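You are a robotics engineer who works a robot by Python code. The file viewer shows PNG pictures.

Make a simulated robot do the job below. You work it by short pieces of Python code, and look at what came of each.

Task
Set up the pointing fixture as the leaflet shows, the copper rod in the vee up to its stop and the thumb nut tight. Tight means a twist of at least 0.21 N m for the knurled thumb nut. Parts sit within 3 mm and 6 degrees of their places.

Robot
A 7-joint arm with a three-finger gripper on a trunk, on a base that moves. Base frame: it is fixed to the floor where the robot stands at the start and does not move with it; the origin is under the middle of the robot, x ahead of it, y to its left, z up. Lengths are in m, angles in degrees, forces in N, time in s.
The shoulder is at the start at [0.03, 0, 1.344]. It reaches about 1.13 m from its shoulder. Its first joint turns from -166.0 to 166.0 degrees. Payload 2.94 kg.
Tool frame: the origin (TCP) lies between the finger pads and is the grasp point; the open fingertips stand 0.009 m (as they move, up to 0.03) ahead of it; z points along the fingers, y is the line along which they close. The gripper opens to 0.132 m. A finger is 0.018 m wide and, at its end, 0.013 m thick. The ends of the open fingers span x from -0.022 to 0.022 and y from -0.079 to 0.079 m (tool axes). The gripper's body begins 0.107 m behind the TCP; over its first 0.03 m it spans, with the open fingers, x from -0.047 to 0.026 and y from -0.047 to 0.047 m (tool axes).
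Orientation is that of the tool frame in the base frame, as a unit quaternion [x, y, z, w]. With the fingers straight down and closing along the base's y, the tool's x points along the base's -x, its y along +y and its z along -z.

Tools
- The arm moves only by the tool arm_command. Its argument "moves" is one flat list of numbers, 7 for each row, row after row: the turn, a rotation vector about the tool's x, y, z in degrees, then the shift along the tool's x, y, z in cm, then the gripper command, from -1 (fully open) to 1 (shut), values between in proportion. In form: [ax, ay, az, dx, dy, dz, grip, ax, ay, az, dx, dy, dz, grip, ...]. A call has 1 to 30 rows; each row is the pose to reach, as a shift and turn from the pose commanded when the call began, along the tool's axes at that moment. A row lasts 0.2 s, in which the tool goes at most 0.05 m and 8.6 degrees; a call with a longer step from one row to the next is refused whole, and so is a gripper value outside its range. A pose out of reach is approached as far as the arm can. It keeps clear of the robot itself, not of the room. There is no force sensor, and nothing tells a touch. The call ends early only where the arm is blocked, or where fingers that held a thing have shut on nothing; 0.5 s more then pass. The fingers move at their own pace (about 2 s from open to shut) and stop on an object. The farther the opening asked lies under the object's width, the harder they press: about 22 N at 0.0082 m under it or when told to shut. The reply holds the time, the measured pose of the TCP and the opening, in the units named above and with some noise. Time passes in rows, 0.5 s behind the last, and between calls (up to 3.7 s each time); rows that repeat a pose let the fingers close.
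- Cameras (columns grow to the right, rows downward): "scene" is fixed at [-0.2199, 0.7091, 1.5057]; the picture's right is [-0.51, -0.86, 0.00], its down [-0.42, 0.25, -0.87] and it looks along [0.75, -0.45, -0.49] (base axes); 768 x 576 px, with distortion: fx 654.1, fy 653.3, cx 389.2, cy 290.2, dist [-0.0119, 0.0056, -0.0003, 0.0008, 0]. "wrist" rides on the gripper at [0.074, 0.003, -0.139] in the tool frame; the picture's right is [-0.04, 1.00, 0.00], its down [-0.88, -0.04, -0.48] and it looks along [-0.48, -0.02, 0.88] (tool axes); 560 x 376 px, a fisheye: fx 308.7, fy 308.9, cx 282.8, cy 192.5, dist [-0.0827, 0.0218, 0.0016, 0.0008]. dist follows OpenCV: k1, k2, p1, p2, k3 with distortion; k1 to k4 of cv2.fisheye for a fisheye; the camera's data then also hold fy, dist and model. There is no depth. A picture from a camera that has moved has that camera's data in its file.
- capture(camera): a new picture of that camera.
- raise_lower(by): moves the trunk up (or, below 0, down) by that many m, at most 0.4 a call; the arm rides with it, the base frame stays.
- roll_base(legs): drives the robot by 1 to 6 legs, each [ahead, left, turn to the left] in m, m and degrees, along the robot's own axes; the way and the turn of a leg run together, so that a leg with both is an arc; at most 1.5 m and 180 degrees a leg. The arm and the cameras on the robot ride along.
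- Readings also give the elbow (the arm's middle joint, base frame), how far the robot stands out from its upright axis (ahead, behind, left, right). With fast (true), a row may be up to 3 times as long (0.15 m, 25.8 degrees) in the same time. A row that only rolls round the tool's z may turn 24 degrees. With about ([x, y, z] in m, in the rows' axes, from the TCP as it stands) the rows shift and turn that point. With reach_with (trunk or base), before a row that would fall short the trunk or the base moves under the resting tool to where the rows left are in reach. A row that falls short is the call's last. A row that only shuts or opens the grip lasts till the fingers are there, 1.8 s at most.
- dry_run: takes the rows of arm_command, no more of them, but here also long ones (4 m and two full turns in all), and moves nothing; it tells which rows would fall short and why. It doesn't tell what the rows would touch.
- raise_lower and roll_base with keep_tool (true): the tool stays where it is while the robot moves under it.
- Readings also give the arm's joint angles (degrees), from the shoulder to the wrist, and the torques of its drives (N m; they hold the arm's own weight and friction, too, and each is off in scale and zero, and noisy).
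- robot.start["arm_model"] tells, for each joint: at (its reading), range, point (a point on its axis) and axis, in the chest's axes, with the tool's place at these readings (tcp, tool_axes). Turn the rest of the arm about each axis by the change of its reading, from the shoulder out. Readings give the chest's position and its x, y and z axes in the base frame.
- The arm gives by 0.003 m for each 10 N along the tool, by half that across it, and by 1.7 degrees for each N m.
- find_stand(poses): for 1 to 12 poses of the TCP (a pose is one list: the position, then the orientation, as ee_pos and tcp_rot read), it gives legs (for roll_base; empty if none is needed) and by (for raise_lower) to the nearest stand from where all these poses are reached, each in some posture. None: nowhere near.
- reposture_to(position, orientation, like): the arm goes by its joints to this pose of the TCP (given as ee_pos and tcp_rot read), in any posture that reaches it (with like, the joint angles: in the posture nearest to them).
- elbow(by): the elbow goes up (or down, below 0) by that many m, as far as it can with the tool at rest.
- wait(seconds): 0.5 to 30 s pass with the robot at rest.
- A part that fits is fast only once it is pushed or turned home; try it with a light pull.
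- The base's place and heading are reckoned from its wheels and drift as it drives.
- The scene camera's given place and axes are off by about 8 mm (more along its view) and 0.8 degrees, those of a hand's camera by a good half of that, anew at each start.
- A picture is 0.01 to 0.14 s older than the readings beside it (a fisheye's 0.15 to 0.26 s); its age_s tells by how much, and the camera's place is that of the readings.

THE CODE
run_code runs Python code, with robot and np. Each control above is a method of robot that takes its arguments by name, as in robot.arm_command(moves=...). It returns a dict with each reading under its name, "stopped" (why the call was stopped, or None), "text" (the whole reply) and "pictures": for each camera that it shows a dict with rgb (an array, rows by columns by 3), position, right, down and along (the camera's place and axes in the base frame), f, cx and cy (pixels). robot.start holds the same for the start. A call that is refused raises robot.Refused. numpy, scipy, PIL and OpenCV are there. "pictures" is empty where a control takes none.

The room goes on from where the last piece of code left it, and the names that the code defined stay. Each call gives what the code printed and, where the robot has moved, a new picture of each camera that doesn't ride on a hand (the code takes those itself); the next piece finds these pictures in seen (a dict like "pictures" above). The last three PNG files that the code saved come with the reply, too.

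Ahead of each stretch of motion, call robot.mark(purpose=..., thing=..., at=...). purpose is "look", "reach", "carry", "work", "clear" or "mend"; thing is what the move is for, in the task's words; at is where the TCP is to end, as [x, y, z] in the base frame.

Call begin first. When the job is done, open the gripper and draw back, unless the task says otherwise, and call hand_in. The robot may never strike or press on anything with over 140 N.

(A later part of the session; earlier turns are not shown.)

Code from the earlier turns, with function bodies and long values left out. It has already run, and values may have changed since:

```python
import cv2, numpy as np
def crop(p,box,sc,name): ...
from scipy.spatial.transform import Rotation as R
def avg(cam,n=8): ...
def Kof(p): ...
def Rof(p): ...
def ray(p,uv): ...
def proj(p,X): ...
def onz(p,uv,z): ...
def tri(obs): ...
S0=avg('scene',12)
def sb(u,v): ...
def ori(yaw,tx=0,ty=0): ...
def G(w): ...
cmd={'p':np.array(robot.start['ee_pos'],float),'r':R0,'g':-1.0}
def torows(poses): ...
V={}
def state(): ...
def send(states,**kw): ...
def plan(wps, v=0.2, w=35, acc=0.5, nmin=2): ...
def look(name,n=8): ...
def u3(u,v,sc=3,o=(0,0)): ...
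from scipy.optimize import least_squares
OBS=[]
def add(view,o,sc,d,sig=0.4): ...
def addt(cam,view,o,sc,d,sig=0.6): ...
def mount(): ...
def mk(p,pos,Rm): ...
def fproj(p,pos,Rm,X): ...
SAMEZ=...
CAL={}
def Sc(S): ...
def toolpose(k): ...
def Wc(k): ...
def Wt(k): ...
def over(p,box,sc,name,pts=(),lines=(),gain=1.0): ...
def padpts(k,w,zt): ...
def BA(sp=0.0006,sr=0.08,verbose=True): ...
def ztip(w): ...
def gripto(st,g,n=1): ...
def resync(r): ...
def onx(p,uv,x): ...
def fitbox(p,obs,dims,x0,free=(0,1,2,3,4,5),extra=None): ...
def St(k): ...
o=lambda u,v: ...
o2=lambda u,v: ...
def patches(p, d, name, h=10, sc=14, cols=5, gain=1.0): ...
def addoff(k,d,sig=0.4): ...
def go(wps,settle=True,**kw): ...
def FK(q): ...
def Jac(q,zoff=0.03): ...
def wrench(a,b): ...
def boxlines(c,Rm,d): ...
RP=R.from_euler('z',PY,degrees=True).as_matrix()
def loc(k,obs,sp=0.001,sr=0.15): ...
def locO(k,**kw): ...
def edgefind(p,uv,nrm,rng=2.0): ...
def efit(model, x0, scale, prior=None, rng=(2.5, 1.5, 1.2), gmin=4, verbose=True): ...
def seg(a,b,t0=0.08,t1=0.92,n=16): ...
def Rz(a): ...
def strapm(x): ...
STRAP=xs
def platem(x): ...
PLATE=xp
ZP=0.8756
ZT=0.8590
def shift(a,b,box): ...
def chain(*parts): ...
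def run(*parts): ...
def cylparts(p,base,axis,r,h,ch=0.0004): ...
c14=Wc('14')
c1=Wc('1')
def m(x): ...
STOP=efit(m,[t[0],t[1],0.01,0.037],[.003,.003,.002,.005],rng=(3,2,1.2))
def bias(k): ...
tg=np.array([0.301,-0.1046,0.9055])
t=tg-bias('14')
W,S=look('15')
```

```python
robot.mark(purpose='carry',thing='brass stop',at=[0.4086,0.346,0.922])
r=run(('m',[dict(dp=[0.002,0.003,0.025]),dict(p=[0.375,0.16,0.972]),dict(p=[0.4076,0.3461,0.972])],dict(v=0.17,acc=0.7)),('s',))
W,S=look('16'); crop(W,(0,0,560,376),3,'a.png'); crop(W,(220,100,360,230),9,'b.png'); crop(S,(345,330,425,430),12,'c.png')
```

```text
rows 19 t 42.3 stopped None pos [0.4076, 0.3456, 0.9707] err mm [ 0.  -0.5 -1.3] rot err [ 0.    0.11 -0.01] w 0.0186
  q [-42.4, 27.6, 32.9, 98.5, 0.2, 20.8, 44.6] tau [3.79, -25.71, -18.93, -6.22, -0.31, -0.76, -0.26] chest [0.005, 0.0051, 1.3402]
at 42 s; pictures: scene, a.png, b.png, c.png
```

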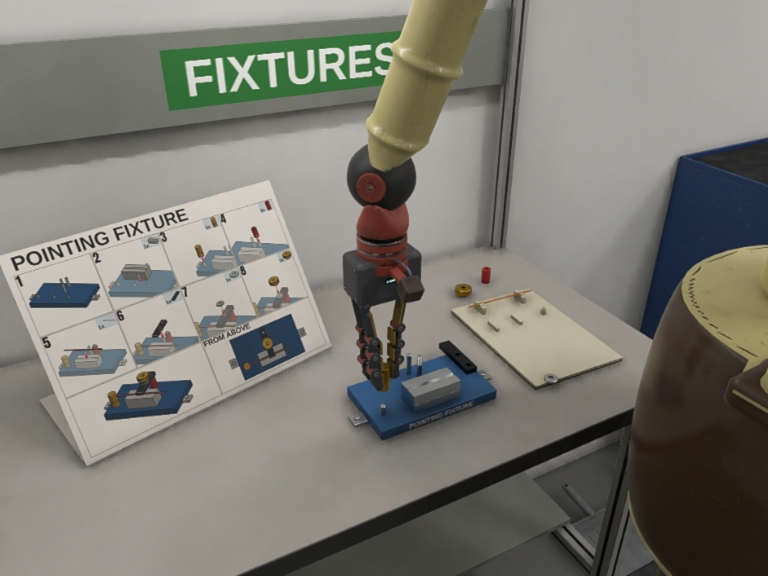

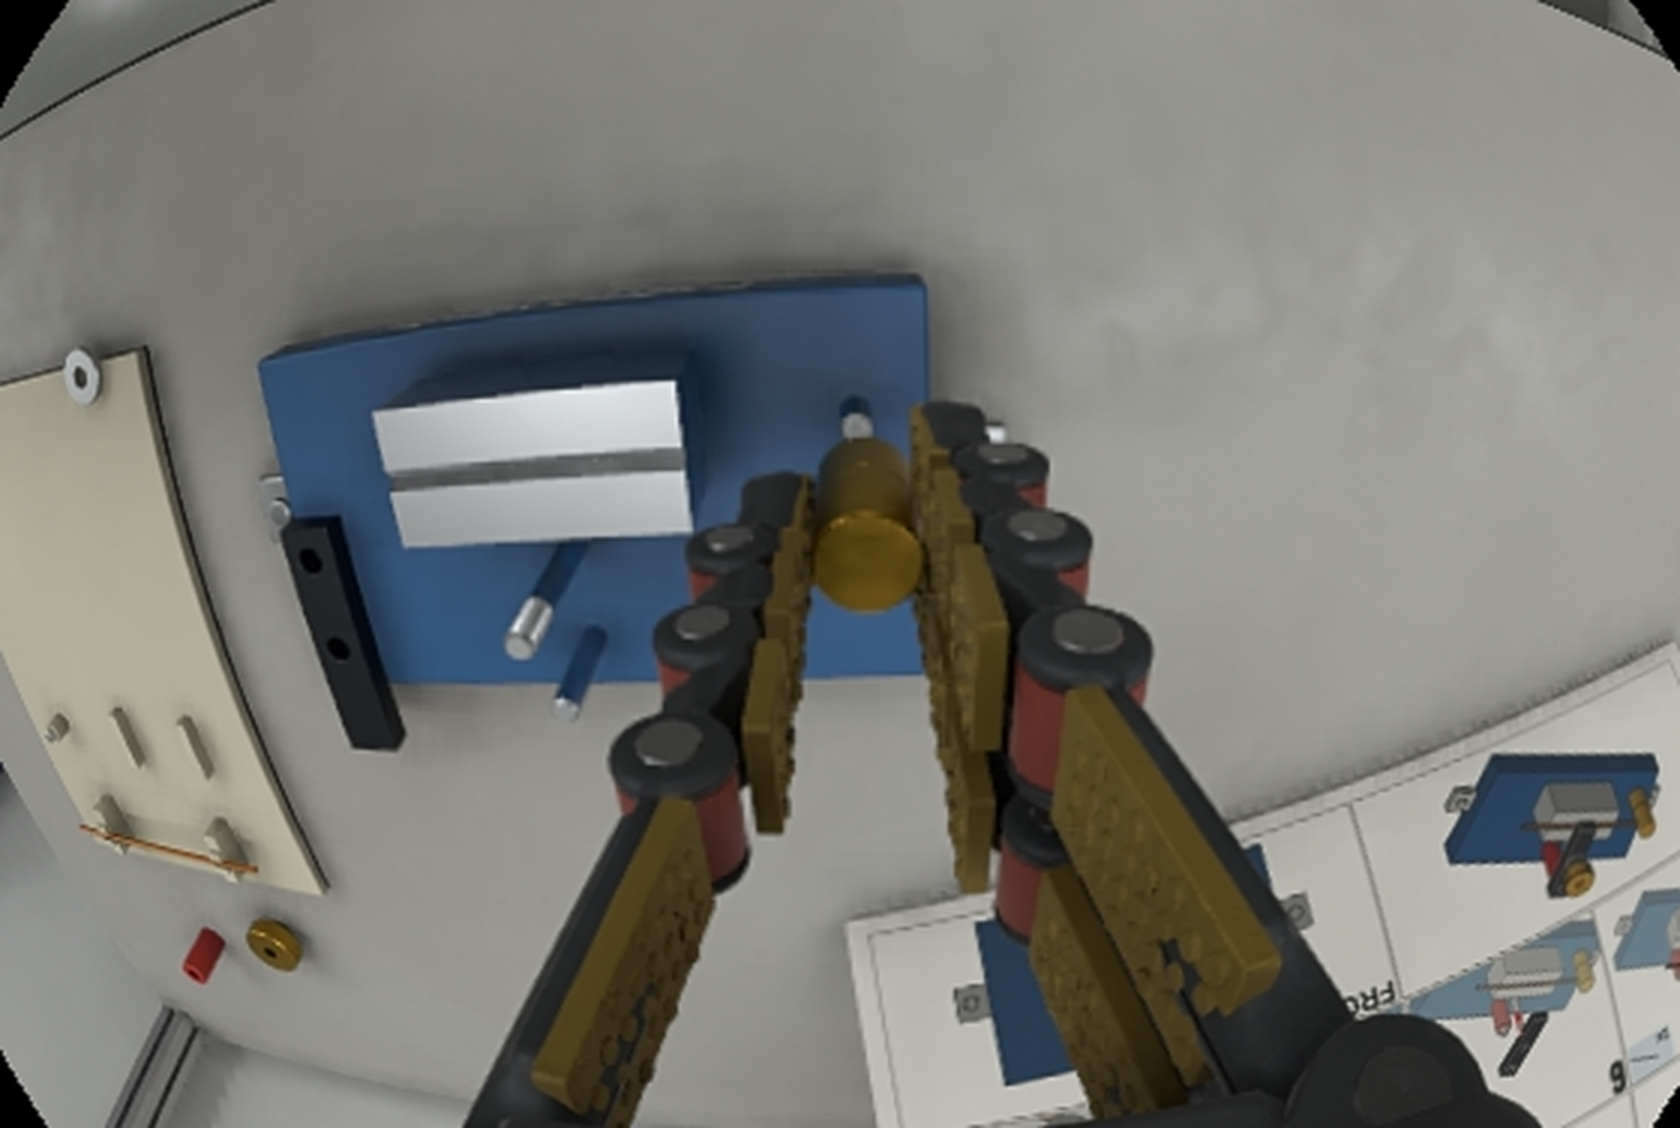

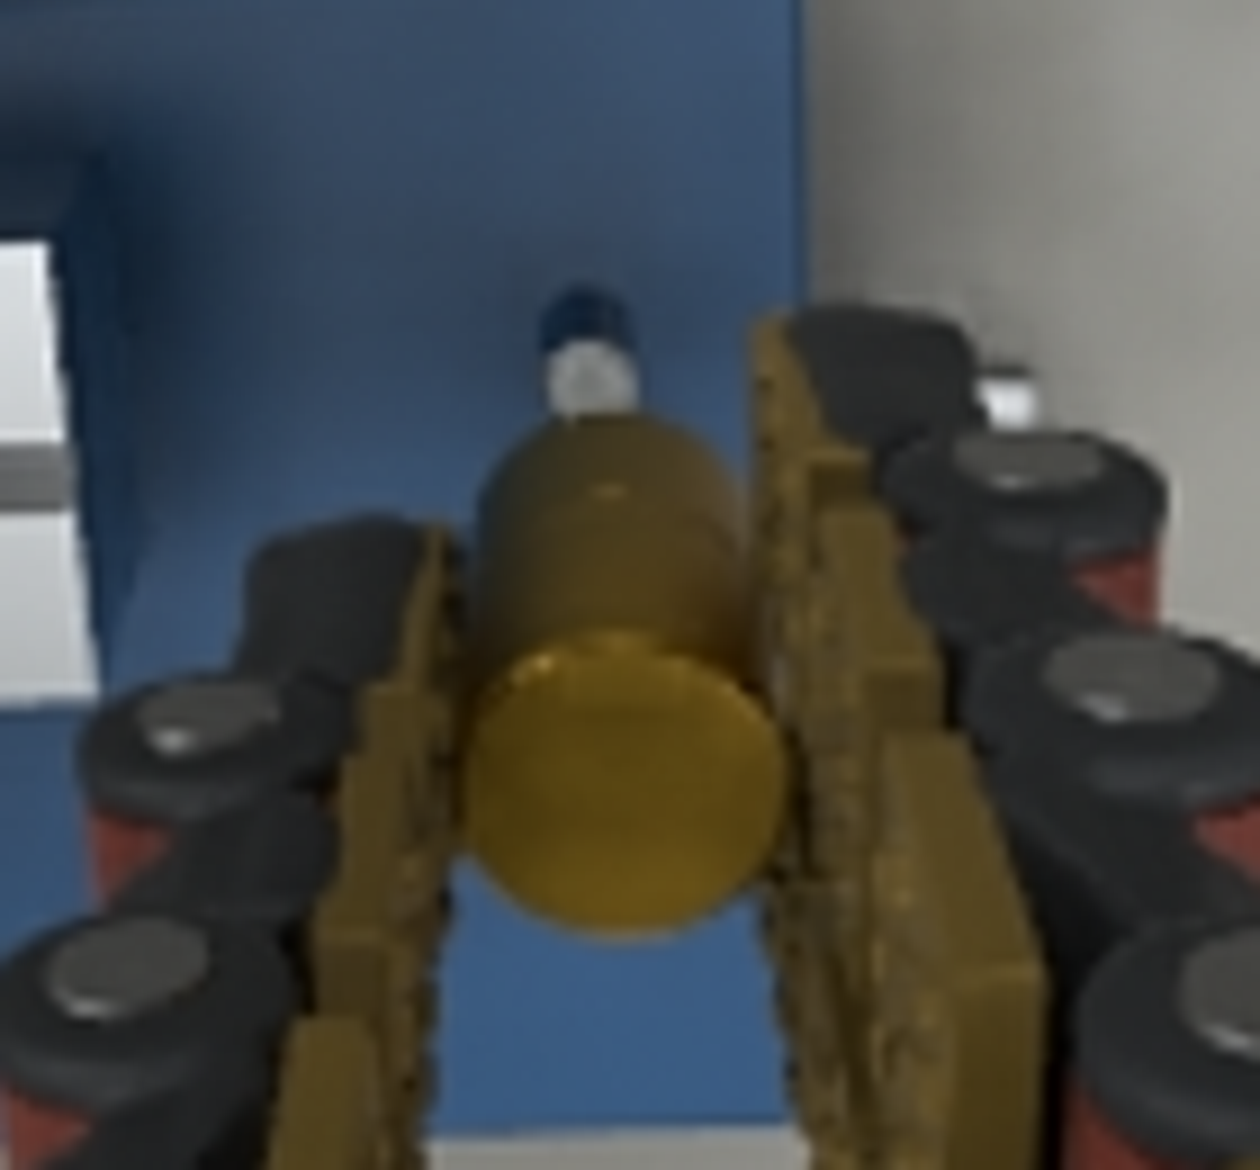

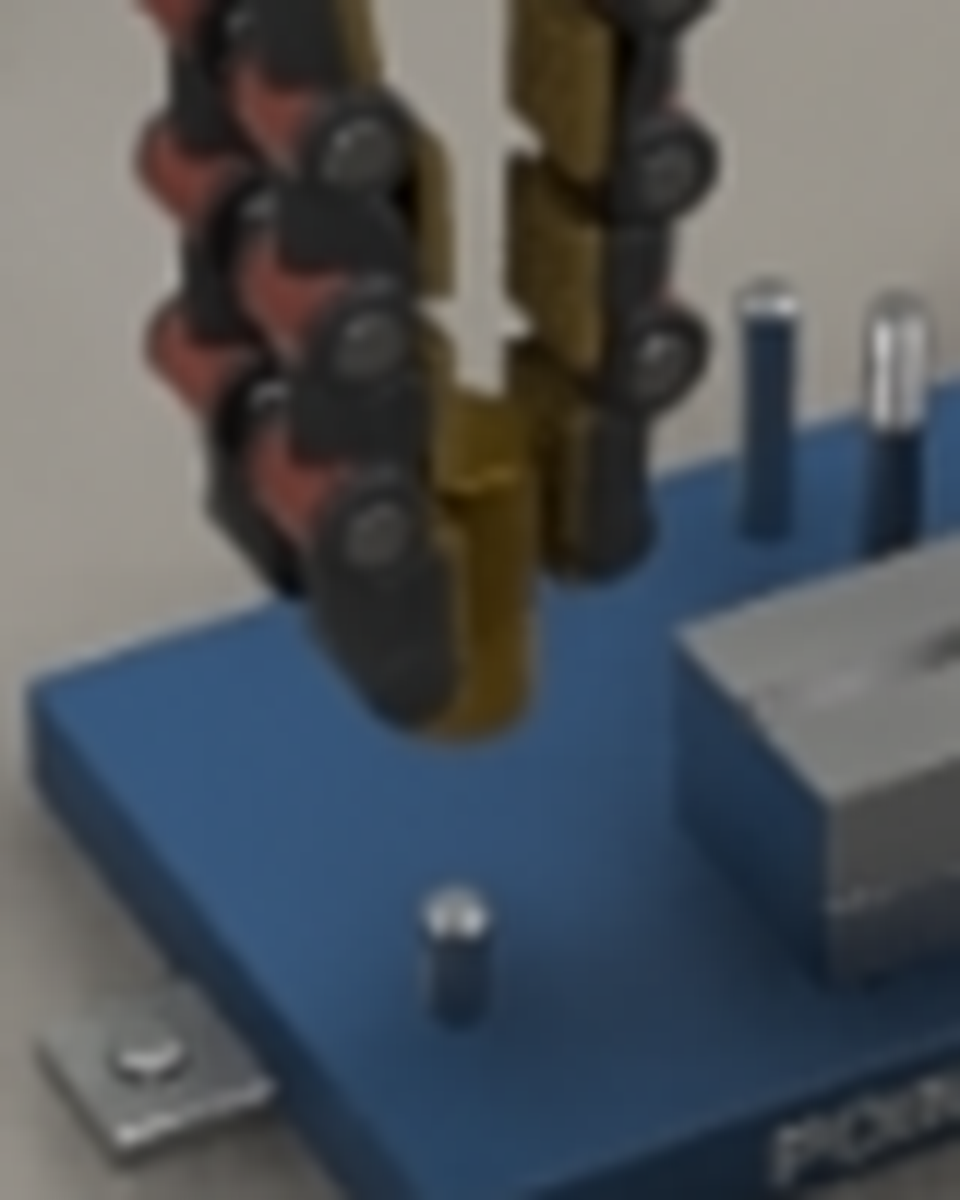

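```python
BC=np.array([0.4058,0.2657,ZP+0.029])
for n,(a,b) in dict(kNL=(-1,1),kNR=(-1,-1),kFL=(1,1),kFR=(1,-1)).items(): CAL['X'][n]=BC+RP@np.array([a*.019,b*.04,0])
X=CAL['X']
patches(Wc('16'),{n:X[n] for n in('plFR','plFL','pinS','stud','post','h1','h2','washer','bNL','bFL','kNL','kNR','kFL','kFR','nut')},'a.png',h=15,sc=10,gain=1.2)
patches(Sc(V['14']['S']),{n:X[n] for n in('kNL','kNR','kFL','kFR','pinS','stud','post','plFL','plFR','plBL')},'b.png',h=7.5.__int__(),sc=20,gain=1.4)
```

```text
at 42 s; pictures: a.png, b.png
```

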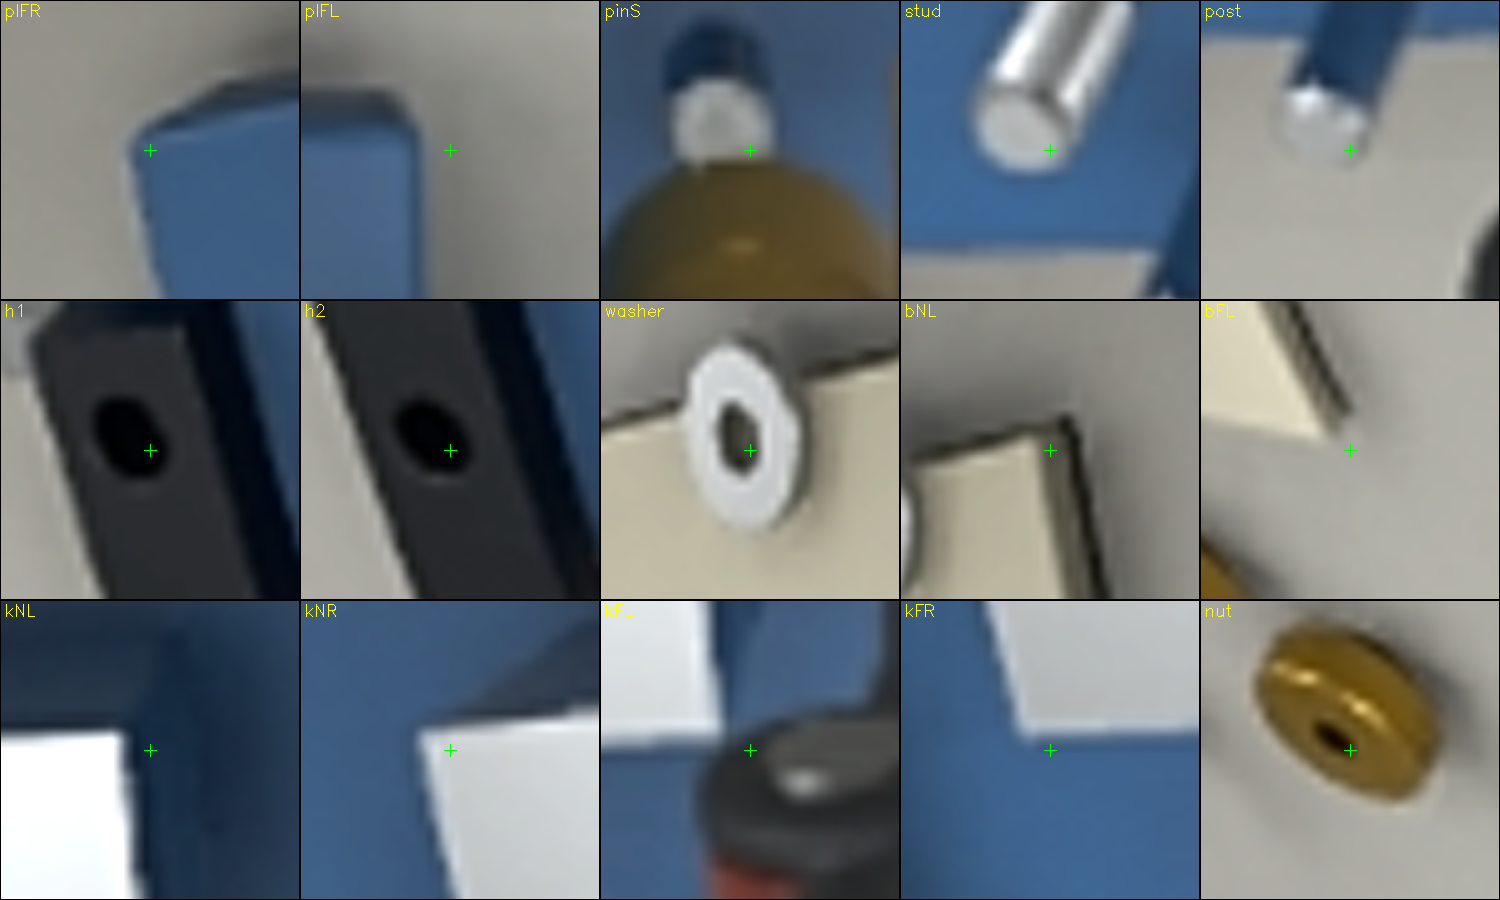

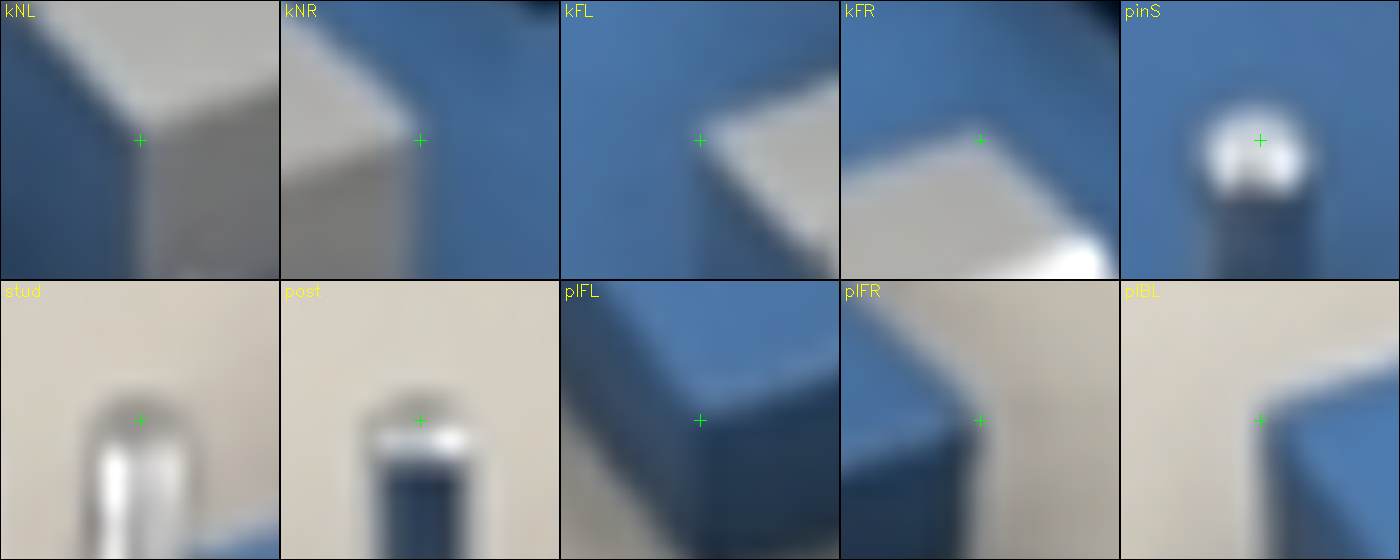

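```python
addoff('16',dict(plFR=(-2.1,-1.0),plFL=(-2.6,-2.1),pinS=(-2.7,-2.1),stud=(-2.7,-1.6),post=(-2.7,-1.7),h1=(-2.1,-1.3),h2=(-1.8,-1.3),washer=(-1.2,-1.2),bNL=(-1.4,-1.4),bFL=(-2.4,-1.0),kNL=(-2.8,-1.8),kNR=(-3.1,-1.8),kFL=(-2.6,-1.6),kFR=(-2.9,-1.1),nut=(-1.8,-1.3)))
for n,e in dict(kNL=(0,-.2),kNR=(0,-.5),kFL=(-.2,-.6),kFR=(-.1,-.7)).items(): OBS.append(('S',n,proj(Sc(S0),X[n])+e,0.4))
SAMEZ.append(['kNL','kNR','kFL','kFR'])
BA(sp=0.0008,sr=0.1); X=CAL['X']
def intool(k,P): pt,Rt=toolpose(k); return (np.array(P)-pt)@Rt
w_=Wt('16'); s_=St('16'); w15=Wt('15')
def m(x):
    ax=[x[3],x[4],-1]; a=cylparts(w_,x[:3],ax,0.01,0.0384); b=cylparts(s_,x[:3],ax,0.01,0.0384)
    return [(w_,a[k]) for k in('topfar','topnear','botnear')]+[(w15,a[k]) for k in('topfar','topnear','botnear')]+[(s_,b['arc'](0,-.3,1.2,8)),(s_,b['side'](1,.05,.4))]
x=efit(m,[0,0.0005,0.0465,0,0],[.002,.002,.002,.03,.03],prior=[.002,.002,.0006,.01,.01]); print(x*1e3, 'pin in tool',intool('16',X['pinS'])*1e3)
over(w_,(220,100,360,230),9,'a.png',lines=[L for p,L in m(x) if p is w_]); over(s_,(345,330,425,430),12,'b.png',lines=[L for p,L in m(x) if p is s_]); HS=x
```

```text
cost 80.27567596392126 n 533 197
  res 1 vBNR [-1.17 -0.17]
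  res 14 plFR [1.04 0.79]
  res 4 peg [-0.96 -0.38]
  tres S 2 t 1 0 [ 0.9  -0.48]
  tres W 1 f1 -1 1 [0.84 0.2 ]
scene [-0.0121  0.0028 -0.0024] [0.2553 0.3032 0.2005] wrist [ 0.0005 -0.0033  0.0073] [-0.1457 -0.3535 -0.3298] sd [0.0004 0.0003 0.0008] [0.0711 0.0917 0.0583]
geo [0.0089 0.013  0.0243 0.0015 0.0005] {'0': array([0.132 , 0.0089]), '1': array([0.1072, 0.0196]), '2': array([0.1072, 0.0197])}
0 [-0.3813 -0.908  -0.7617] [-0.0249 -0.0362 -0.1396] tcp-cmd [-0.0034 -0.9824 -2.6161]
1 [ 0.3715  0.8767 -0.4105] [ 0.0387 -0.0299 -0.02  ] tcp-cmd [-0.635  -0.0596 -0.8017]
10 [-1.0578 -0.7102 -0.7818] [-0.0513  0.0099  0.0852] tcp-cmd [ 1.8992 -0.7656  1.442 ]
14 [0.2284 0.9263 0.6737] [ 0.0547  0.032  -0.0352] tcp-cmd [ 0.1447 -1.3724 -0.6333]
16 [1.2517 1.6164 0.1517] [ 0.0378 -0.0248  0.0561] tcp-cmd [ 0.9776  0.3013 -1.4401]
2 [-0.5294 -0.0036 -0.2177] [-0.1975  0.0393  0.2688] tcp-cmd [ 0.0301  0.269  -0.4259]
3 [ 0.3054 -0.4355  0.3352] [-0.0243 -0.0019  0.0152] tcp-cmd [-0.5186  0.5269  0.0986]
4 [ 0.721  -0.4492  0.1267] [ 0.043  -0.0064  0.0496] tcp-cmd [ 1.115  -1.1541 -1.2763]
5 [-0.2758  0.0446 -0.6375] [ 0.055   0.0127 -0.0311] tcp-cmd [-0.1967 -0.6732 -0.0239]
8 [-0.216   0.2765  0.5706] [ 0.0123 -0.0148 -0.0111] tcp-cmd [ 1.2464 -1.2279 -0.1025]
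9 [-0.1941 -0.8597  1.013 ] [-0.032   0.0425 -0.0556] tcp-cmd [ 1.2639 -0.8637 -0.5749]
bFL [0.6129 0.0802 0.8639] [0.0005 0.0004 0.0009]
bFR [ 0.5991 -0.0979  0.864 ] [0.0006 0.0007 0.0009]
bNL [0.355  0.1005 0.8639] [0.0005 0.0005 0.0008]
bNR [ 0.3408 -0.0784  0.8639] [0.0006 0.0006 0.0009]
boltL [0.4318 0.3765 0.8654] [0.0007 0.0006 0.0011]
boltR [0.4233 0.1523 0.8658] [0.0005 0.0004 0.0009]
h1 [0.4326 0.175  0.8853] [0.0005 0.0004 0.0009]
h2 [0.4649 0.1732 0.8853] [0.0005 0.0005 0.0009]
kFL [0.426  0.305  0.9057] [0.0007 0.0005 0.0011]
kFR [0.423  0.2247 0.9057] [0.0007 0.0007 0.0011]
kNL [0.3881 0.3064 0.9056] [0.0006 0.0005 0.0011]
kNR [0.3846 0.2263 0.9057] [0.0006 0.0007 0.0011]
leaf [0.6221 0.3256 0.8651] [0.0009 0.0014 0.0022]
nut [0.6558 0.0207 0.8741] [0.0006 0.0007 0.001 ]
peg [ 0.5126 -0.057   0.8782] [0.0006 0.0005 0.0009]
pin1 [0.4061 0.2911 0.8867] [0.0006 0.0005 0.001 ]
pin2 [0.4041 0.2393 0.8867] [0.0005 0.0005 0.001 ]
pinS [0.4084 0.3457 0.8919] [0.0006 0.0005 0.0011]
plBL [0.4925 0.3614 0.8742] [0.0008 0.0007 0.0009]
plFL [0.3775 0.366  0.8743] [0.0005 0.0005 0.0009]
plFR [0.3698 0.1672 0.8741] [0.0005 0.0004 0.0009]
plFRb [0.3691 0.1678 0.8585] [0.0005 0.0005 0.0009]
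post [0.4714 0.2628 0.9137] [0.0006 0.0004 0.0009]
red [ 0.6748 -0.0497  0.8886] [0.0007 0.0008 0.001 ]
rodL [0.5822 0.063  0.8808] [0.0005 0.0005 0.0009]
rodR [ 0.5713 -0.0767  0.881 ] [0.0006 0.0007 0.0009]
sN1 [0.5071 0.1809 0.8853] [0.0005 0.0005 0.0009]
sN2 [0.5056 0.1614 0.8853] [0.0006 0.0005 0.0009]
stud [0.4396 0.264  0.9316] [0.0006 0.0004 0.0009]
vBNL [0.6712 0.2373 0.8585] [0.0007 0.0006 0.0009]
vBNR [0.6404 0.1633 0.8585] [0.0006 0.0005 0.0009]
vTFL [0.7064 0.2222 0.8875] [0.0008 0.0006 0.001 ]
vTFR [0.6749 0.1485 0.8875] [0.0007 0.0006 0.001 ]
vTNL [0.6708 0.2369 0.8875] [0.0007 0.0005 0.001 ]
vTNR [0.6402 0.1632 0.8875] [0.0006 0.0005 0.001 ]
washer [0.3562 0.0689 0.8691] [0.0005 0.0005 0.0009]
edge means [(0.31, 13), (-0.01, 12), (-0.15, 14), (0.07, 13), (0.19, 11), (-0.08, 14), (0.44, 8), (0.55, 10)] sd [0.0002 0.0001 0.0004 0.0031 0.0031]
[ 0.0547  0.362  46.5674 11.025  -8.8323] pin in tool [ 0.0156 -0.7352 78.6598]
at 42 s; pictures: a.png, b.png
```

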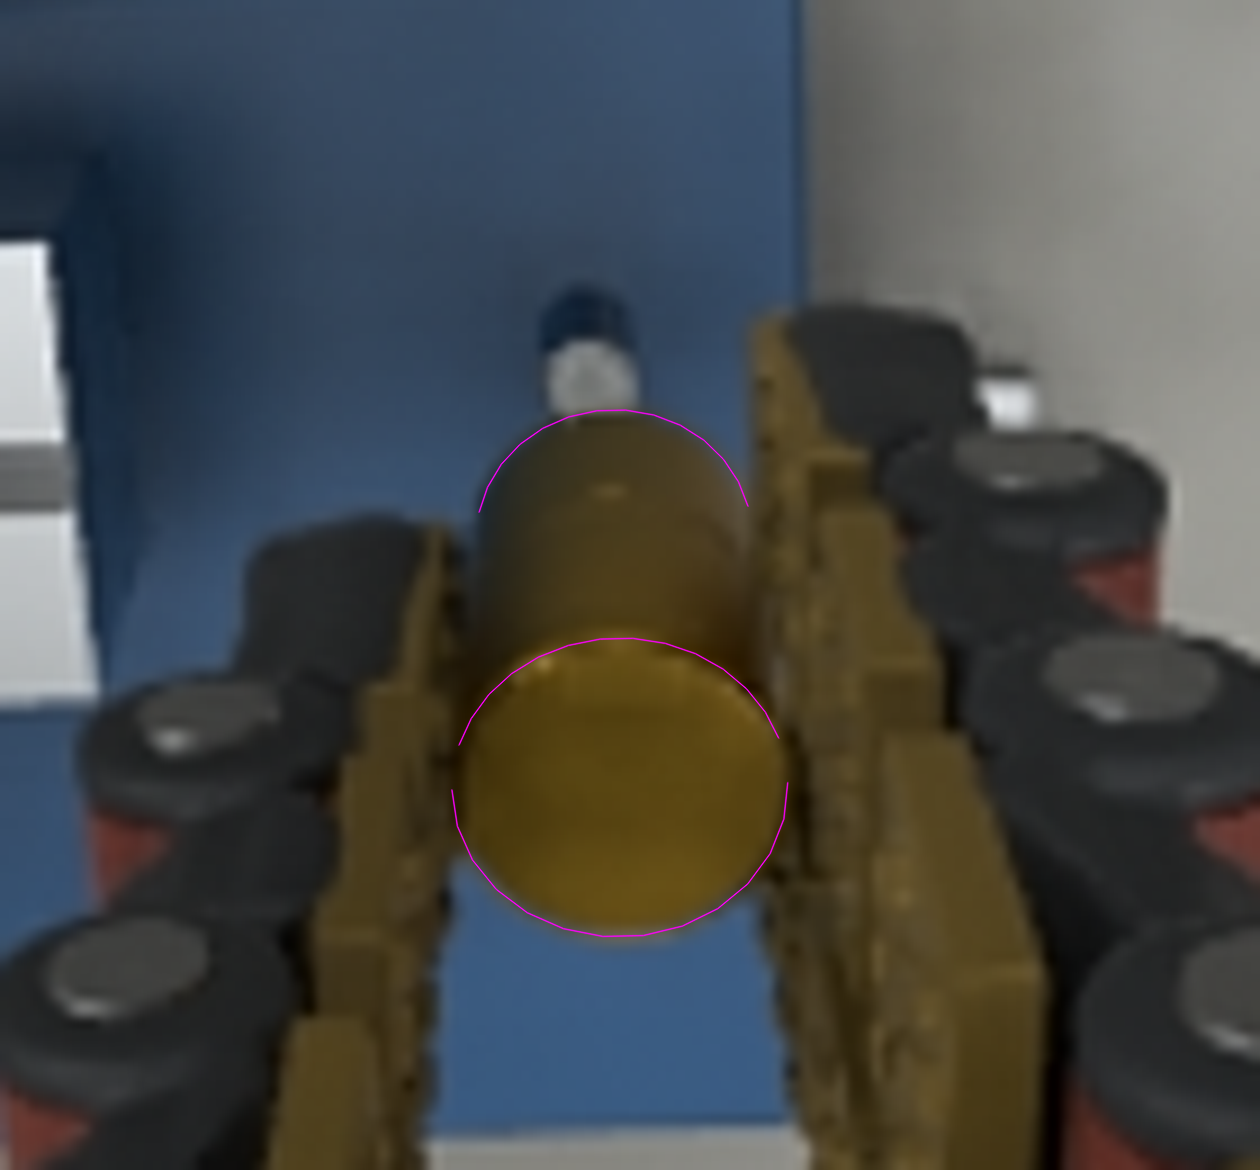

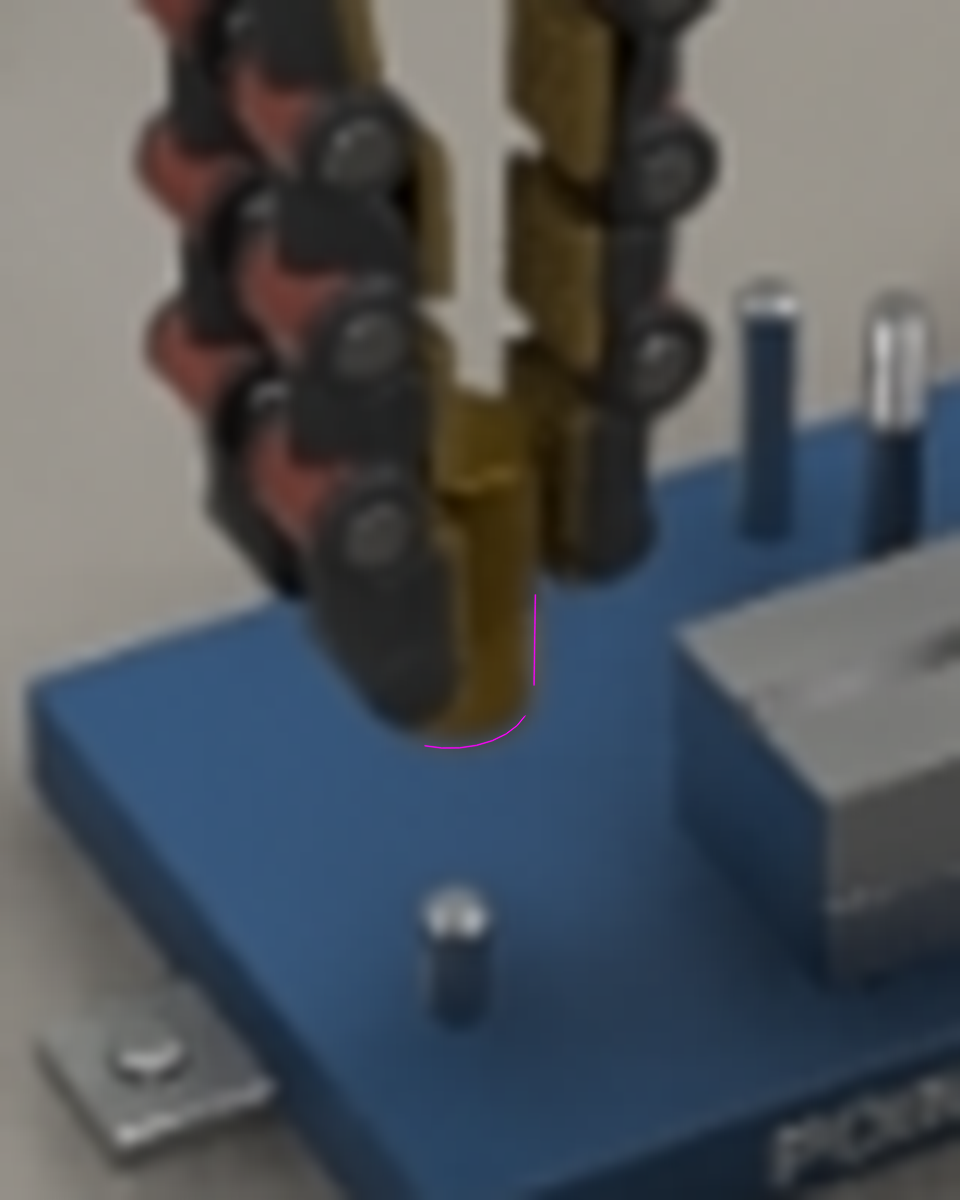

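```python
ZP=0.8764; ZT=0.8586
def inworld(k,q): pt,Rt=toolpose(k); return pt+np.array(q)@Rt.T
dp=X['pinS']-inworld('16',HS[:3]); print(dp*1e3)
r=run(('m',[dict(dp=[dp[0],dp[1],-0.015]),dict(dp=[0,0,dp[2]+0.015-0.004])],dict(v=0.04,acc=0.7)))
W,S=look('17'); print(toolpose('17')[0]-cmd['p'],wrench(V['16']['r'],r)); crop(W,(220,100,360,230),6,'b.png'); crop(S,(345,330,425,430),8,'c.png')
```

```text
[ -0.0713  -1.0665 -32.0934]
rows 9 t 44.3 stopped None pos [0.4092, 0.346, 0.9376] err mm [1.7 1.  1.7] rot err [ 0.23 -0.   -0.12] w 0.0186
  q [-42.2, 31.2, 34.2, 96.3, 0.6, 17.8, 44.1] tau [3.94, -23.94, -16.92, -4.31, -0.46, -0.44, -0.23] chest [0.005, 0.0053, 1.3402]
[0.0016 0.0003 0.001 ] (array([ 0.44,  1.56,  3.13, -0.01,  0.06, -0.  ]), array([-0.28, -0.37, -0.03,  0.48, -0.06, -0.05,  0.03]))
at 44 s; pictures: scene, b.png, c.png
```

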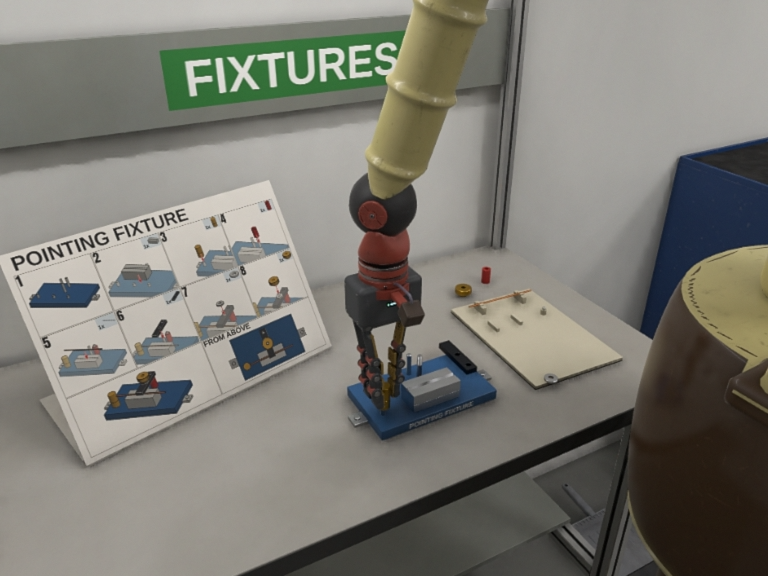

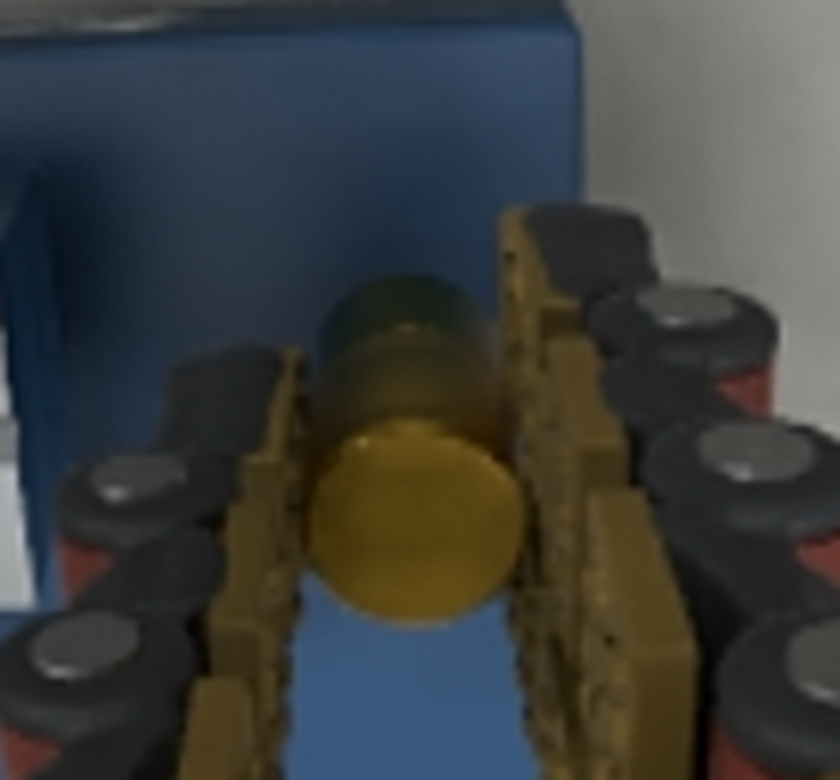

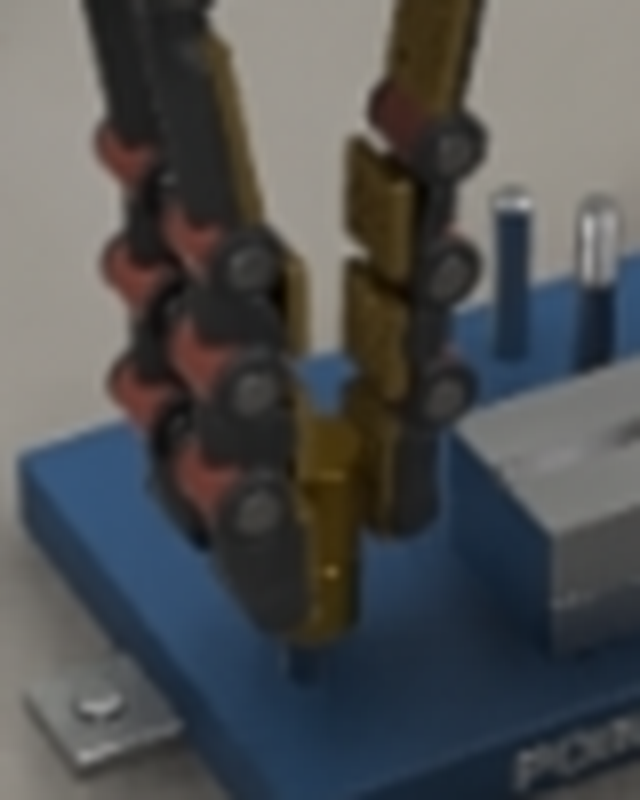

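```python
def fingermask(k,extra=()):
    p=Wt(k); w=V[k]['r']['gripper_width']; zt=ztip(w); M=np.zeros((376,560),np.uint8)
    boxes=[((c-.0125,c+.0125),(s*(w/2-.002),s*(w/2+.026)),(zt+.002,zt-.095)) for c,s in((0,-1),(.013,1),(-.013,1))]+list(extra)
    for bx in boxes:
        P=np.array([[a,b,c] for a in bx[0] for b in bx[1] for c in np.linspace(*bx[2],5)])
        cv2.fillConvexPoly(M,cv2.convexHull(proj(p,P).astype(np.int32)),1)
    return M
BLK=np.mean([X[n] for n in('kNL','kNR','kFL','kFR')],0); PY=-2.3; RP=Rz(PY)
cS=Sc(S0); c0=Wc('0'); c1=Wc('1'); c8=Wc('8'); c9=Wc('9'); c10=Wc('10'); c4=Wc('4')
PLATE=efit(platem,PLATE,[.003,.003,2,.003,.003,.003,.003],verbose=False); STRAP=efit(strapm,STRAP,[.003,.003,2,.003,.003,.003,.003],verbose=False)
BRD=[X[n] for n in('bNL','bFL','bFR','bNR')]
def mapedges(cam):
    E=[]; B=lambda a,b:BLK+RP@np.array([a*.019,b*.04,0]); cs=[(-1,1),(1,1),(1,-1),(-1,-1)]; x=PLATE
    P=lambda a,b,z:np.r_[x[:2],0]+Rz(x[2])@np.array([a*x[3]/2,b*x[4]/2,x[5] if z else x[6]])
    for i in range(4):
        E.append(seg(B(*cs[i]),B(*cs[(i+1)%4]),.04,.96,24))
        a,b=P(*cs[i],1),P(*cs[(i+1)%4],1); n=np.r_[((a+b)/2)[:2]-x[:2],0]; n/=np.linalg.norm(n); s=(cam-a)@n/(cam[2]-a[2])
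        if s<-0.05: E.append(seg(a,b,.04,.96,24))
        elif s>0.15: E.append(seg(P(*cs[i],0),P(*cs[(i+1)%4],0),.04,.96,24))
        a,b=BRD[i],BRD[(i+1)%4]; n=(a+b)/2-np.mean(BRD,0); n/=np.linalg.norm(n)
        if (cam-a)@n<-0.01: E.append(seg(a,b,.04,.96,14))
    return E
def locE(k,extra=(),pts=(),sp=0.001,sr=0.12,save=None):
    CAL['T'].pop(k,None); pt,Rt=toolpose(k); Wk=V[k]['W']; M=fingermask(k,extra); E=mapedges(Wc(k)['position']); e=np.zeros(6)
    def un(e): return pt+e[:3],R.from_rotvec(e[3:]).as_matrix()@Rt
    def pr(e,P): p,Rm=un(e); return fproj(Wk,p+Rm@CAL['cp'],Rm@CAL['cR'],P)
    P=np.vstack(E)
    for rg in(4.5,2.5,1.5,1.0):
        uv=pr(e,P); t=np.vstack([np.gradient(pr(e,L),axis=0) for L in E]); t/=np.linalg.norm(t,axis=1,keepdims=True); n=np.c_[-t[:,1],t[:,0]]
        ok=(uv[:,0]>6)&(uv[:,0]<553)&(uv[:,1]>6)&(uv[:,1]<369); ii=np.clip(uv.astype(int),0,[559,375]); ok&=M[ii[:,1],ii[:,0]]==0
        d,g=edgefind(Wk,np.clip(uv,0,600),n,rg); ok&=(g>6)&(np.abs(d)<rg-.05); m=uv+d[:,None]*n
        def f(e): return np.r_[((pr(e,P[ok])-m[ok])*n[ok]).sum(1)/0.6,e[:3]/sp,e[3:]/np.radians(sr),np.ravel([(pr(e,a)[0]-b)/0.4 for a,b in pts])]
        s=least_squares(f,e,x_scale=.001,loss='soft_l1'); e=s.x
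    CAL['T'][k]=un(e); st=V[k]['state']
    print(k,'tcp',CAL['T'][k][0],'tcp-cmd',((CAL['T'][k][0]-st[:3])*1e3).round(2),'rot',(R.from_matrix(CAL['T'][k][1])*ori(*st[3:6]).inv()).as_rotvec(degrees=True).round(2),'n',ok.sum(),'rms px',(0.6*np.sqrt(np.mean(s.fun**2))).round(2))
    if save: over(Wc(k),(0,0,560,376),3,save,P[ok])
for k in('16','17'): locE(k,[((-.012,.012),(-.012,.012),(0.005,.048))],save='a.png' if k=='17' else None)
print((X['pinS']-inworld('17',HS[:3]))*1e3)
```

```text
16 tcp [0.4086 0.3467 0.9708] tcp-cmd [ 0.99  0.61 -1.18] rot [ 0.04  0.18 -0.07] n 151 rms px 0.37
17 tcp [0.4085 0.3446 0.9366] tcp-cmd [ 0.98 -0.43  0.65] rot [0.03 0.11 0.04] n 141 rms px 0.41
[-0.0041  0.7549  1.9063]
at 44 s; pictures: a.png
```

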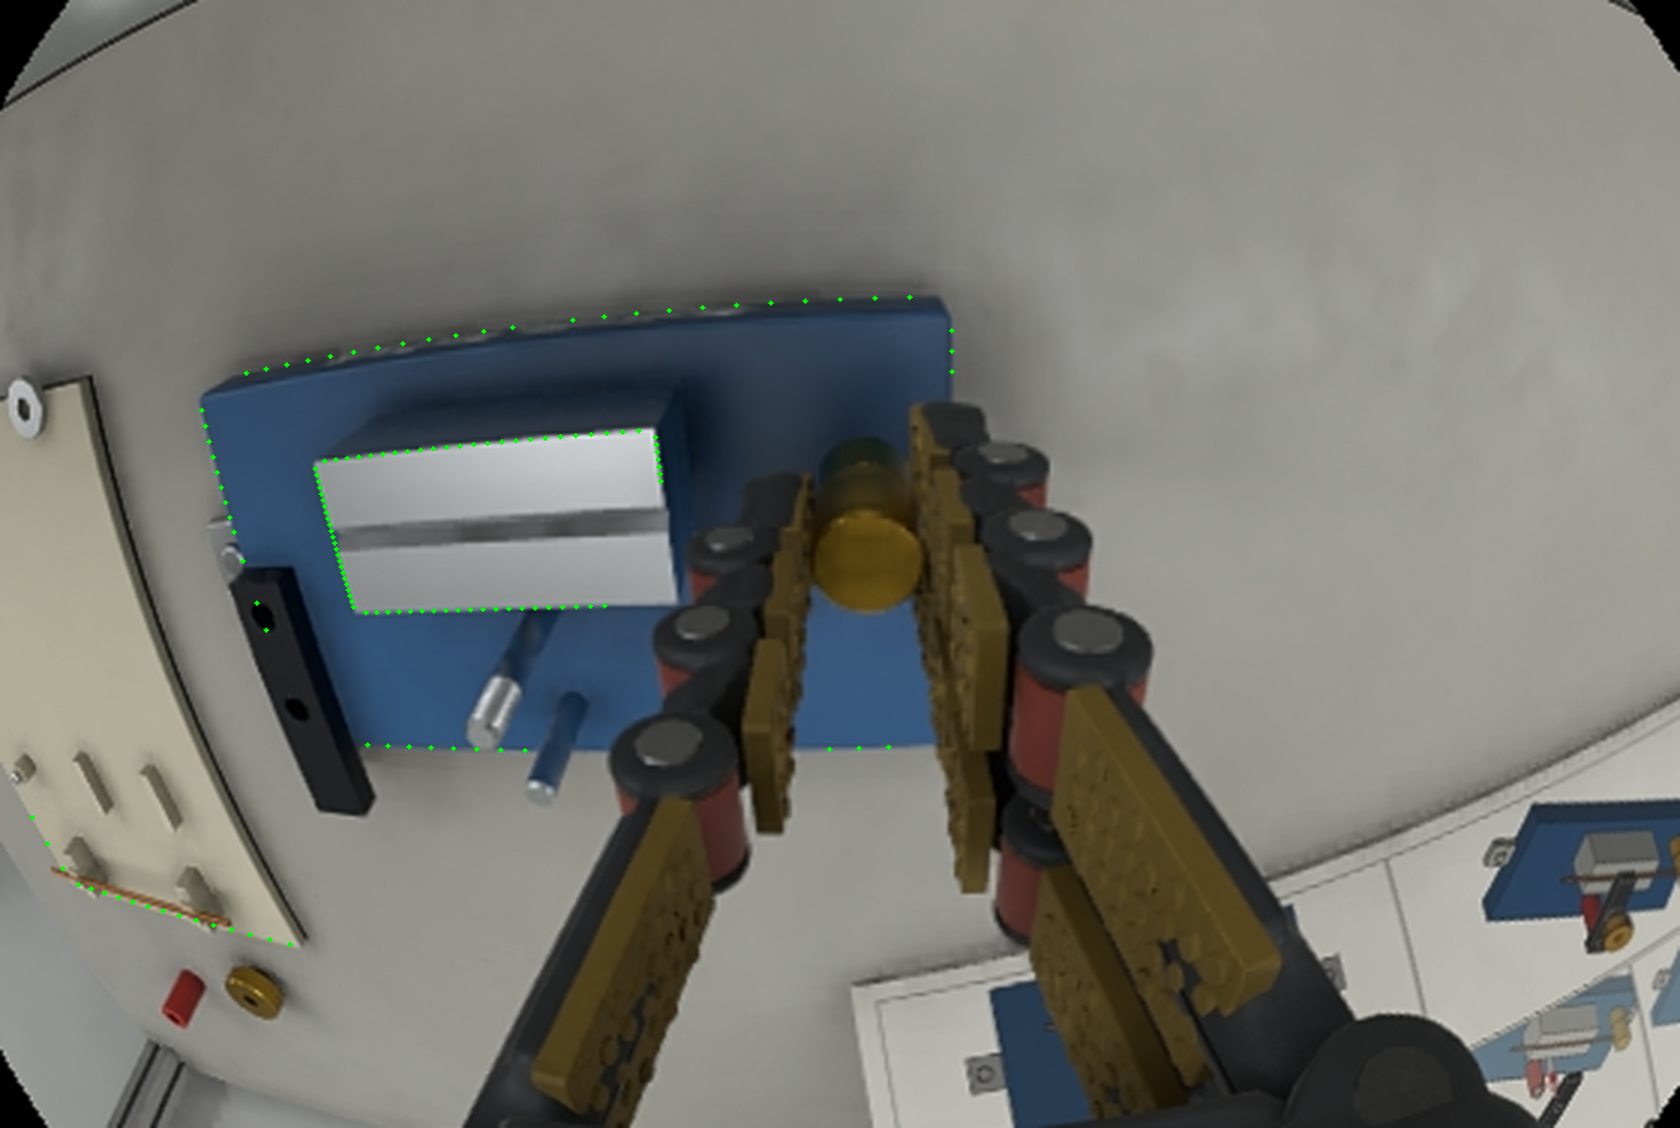

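```python
r=run(('m',[dict(dp=[0,0.0007,-0.001]),dict(dp=[0,0,-0.0165])],dict(v=0.02)),('s',))
W,S=look('18'); print(wrench(V['16']['r'],r)); locE('18',[((-.012,.012),(-.012,.012),(0.005,.048))]); print(inworld('18',HS[:3]))
crop(W,(220,100,360,230),6,'b.png'); crop(S,(345,330,425,430),8,'c.png')
```

```text
rows 8 t 46.0 stopped None pos [0.4088, 0.3456, 0.9232] err mm [ 1.3 -0.1  4.8] rot err [ 0.    0.   -0.01] w 0.0186
  q [-42.3, 33.0, 34.6, 95.0, 0.2, 17.1, 44.6] tau [4.25, -18.86, -13.63, -3.24, -0.49, -0.83, -0.12] chest [0.0045, 0.0046, 1.3408]
(array([-1.07,  1.29, 14.09, -0.  ,  0.08,  0.09]), array([-0.46, -0.31, -0.16,  0.65, -0.11, -0.06,  0.05]))
18 tcp [0.4086 0.345  0.9222] tcp-cmd [ 1.05 -0.73  3.81] rot [ 0.06  0.19 -0.05] n 142 rms px 0.42
[0.4084 0.3454 0.8757]
at 46 s; pictures: scene, b.png, c.png
```

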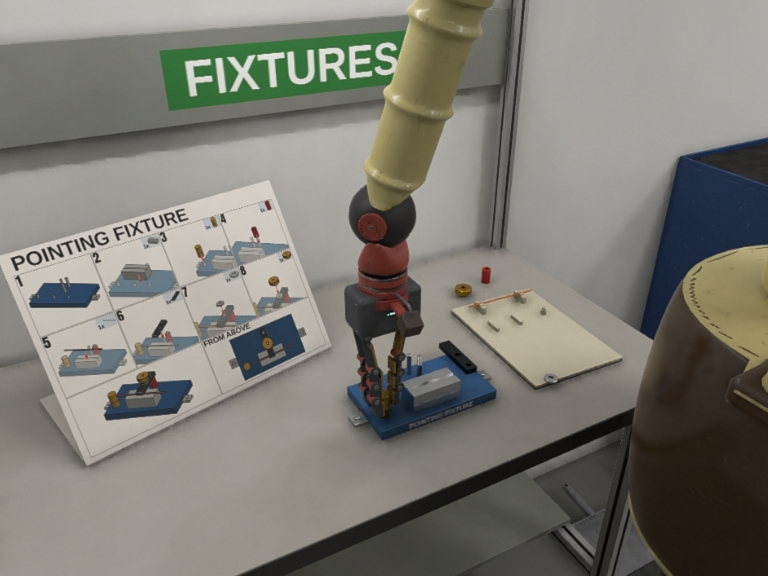

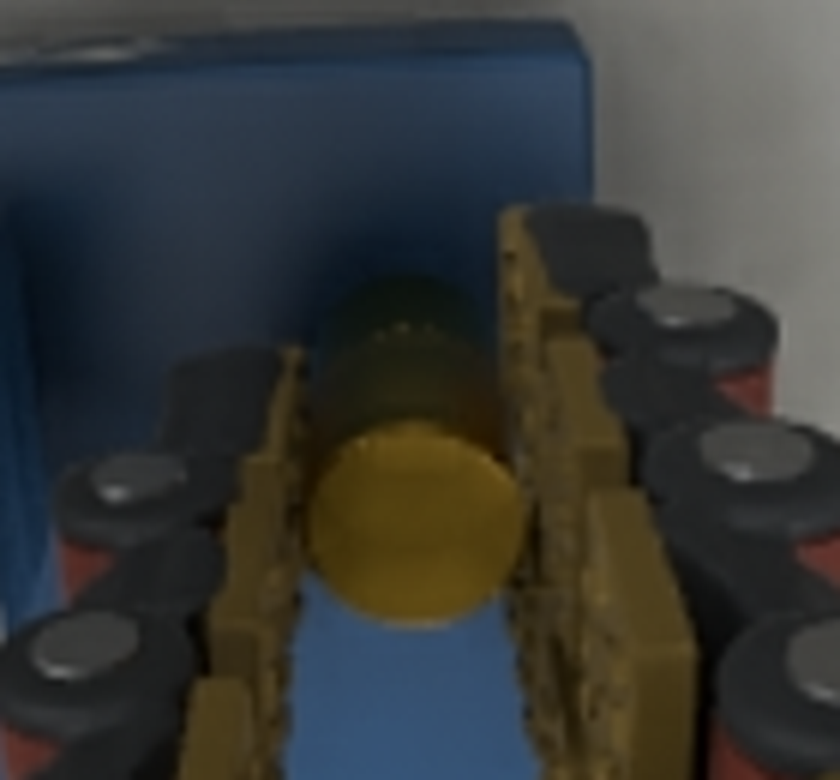

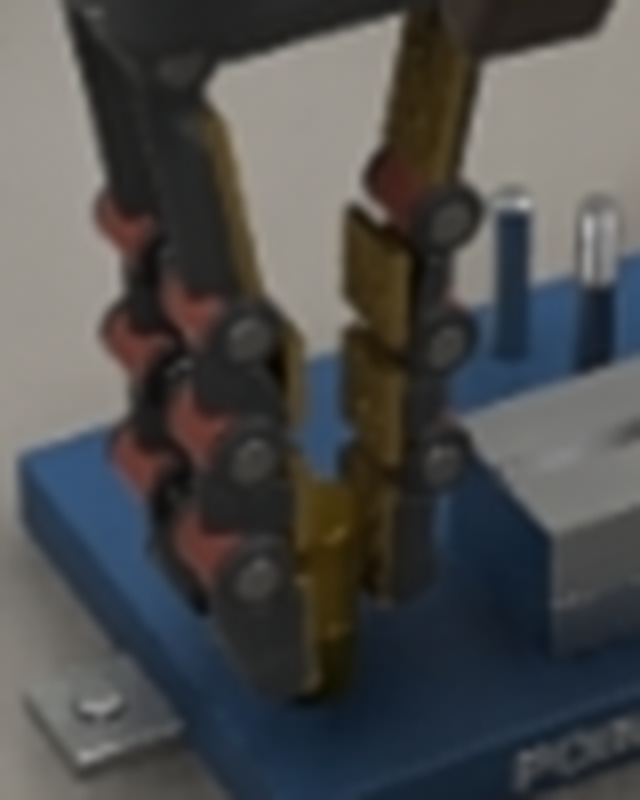

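```python
robot.mark(purpose='work',thing='brass stop',at=[0.4086,0.345,0.922])
r=run(('m',[dict(dp=[0,0,-0.003])],dict(v=0.02,acc=0.3)),('m',[dict(p=[cmd['p'][0],cmd['p'][1],0.9258])],dict(v=0.025,acc=0.3)),('s',))
W,S=look('19'); print(wrench(V['16']['r'],r)); locE('19',[((-.012,.012),(-.012,.012),(0.005,.048))]); print(inworld('19',HS[:3]))
print(shift(V['18']['W'],W,(270,165,310,207)))
crop(W,(220,100,360,230),6,'b.png')
```

```text
rows 8 t 47.8 stopped None pos [0.4091, 0.3454, 0.926] err mm [ 1.6 -0.3  0.2] rot err [ 0.11 -0.   -0.01] w 0.0186
  q [-42.3, 32.4, 34.7, 95.5, 0.1, 17.0, 44.7] tau [2.23, -25.72, -16.64, -2.97, -0.36, -0.16, -0.24] chest [0.0047, 0.0062, 1.3399]
(array([ 3.41,  0.68,  0.6 , -0.05,  0.15, -0.05]), array([-0.6 , -1.48,  0.33,  1.27, -0.14, -0.15,  0.07]))
19 tcp [0.4088 0.3449 0.9237] tcp-cmd [ 1.25 -0.81 -2.13] rot [ 0.06  0.23 -0.02] n 142 rms px 0.37
[0.4085 0.3453 0.8771]
(array([0.04, 0.1 ]), 0.993)
at 48 s; pictures: scene, b.png
```

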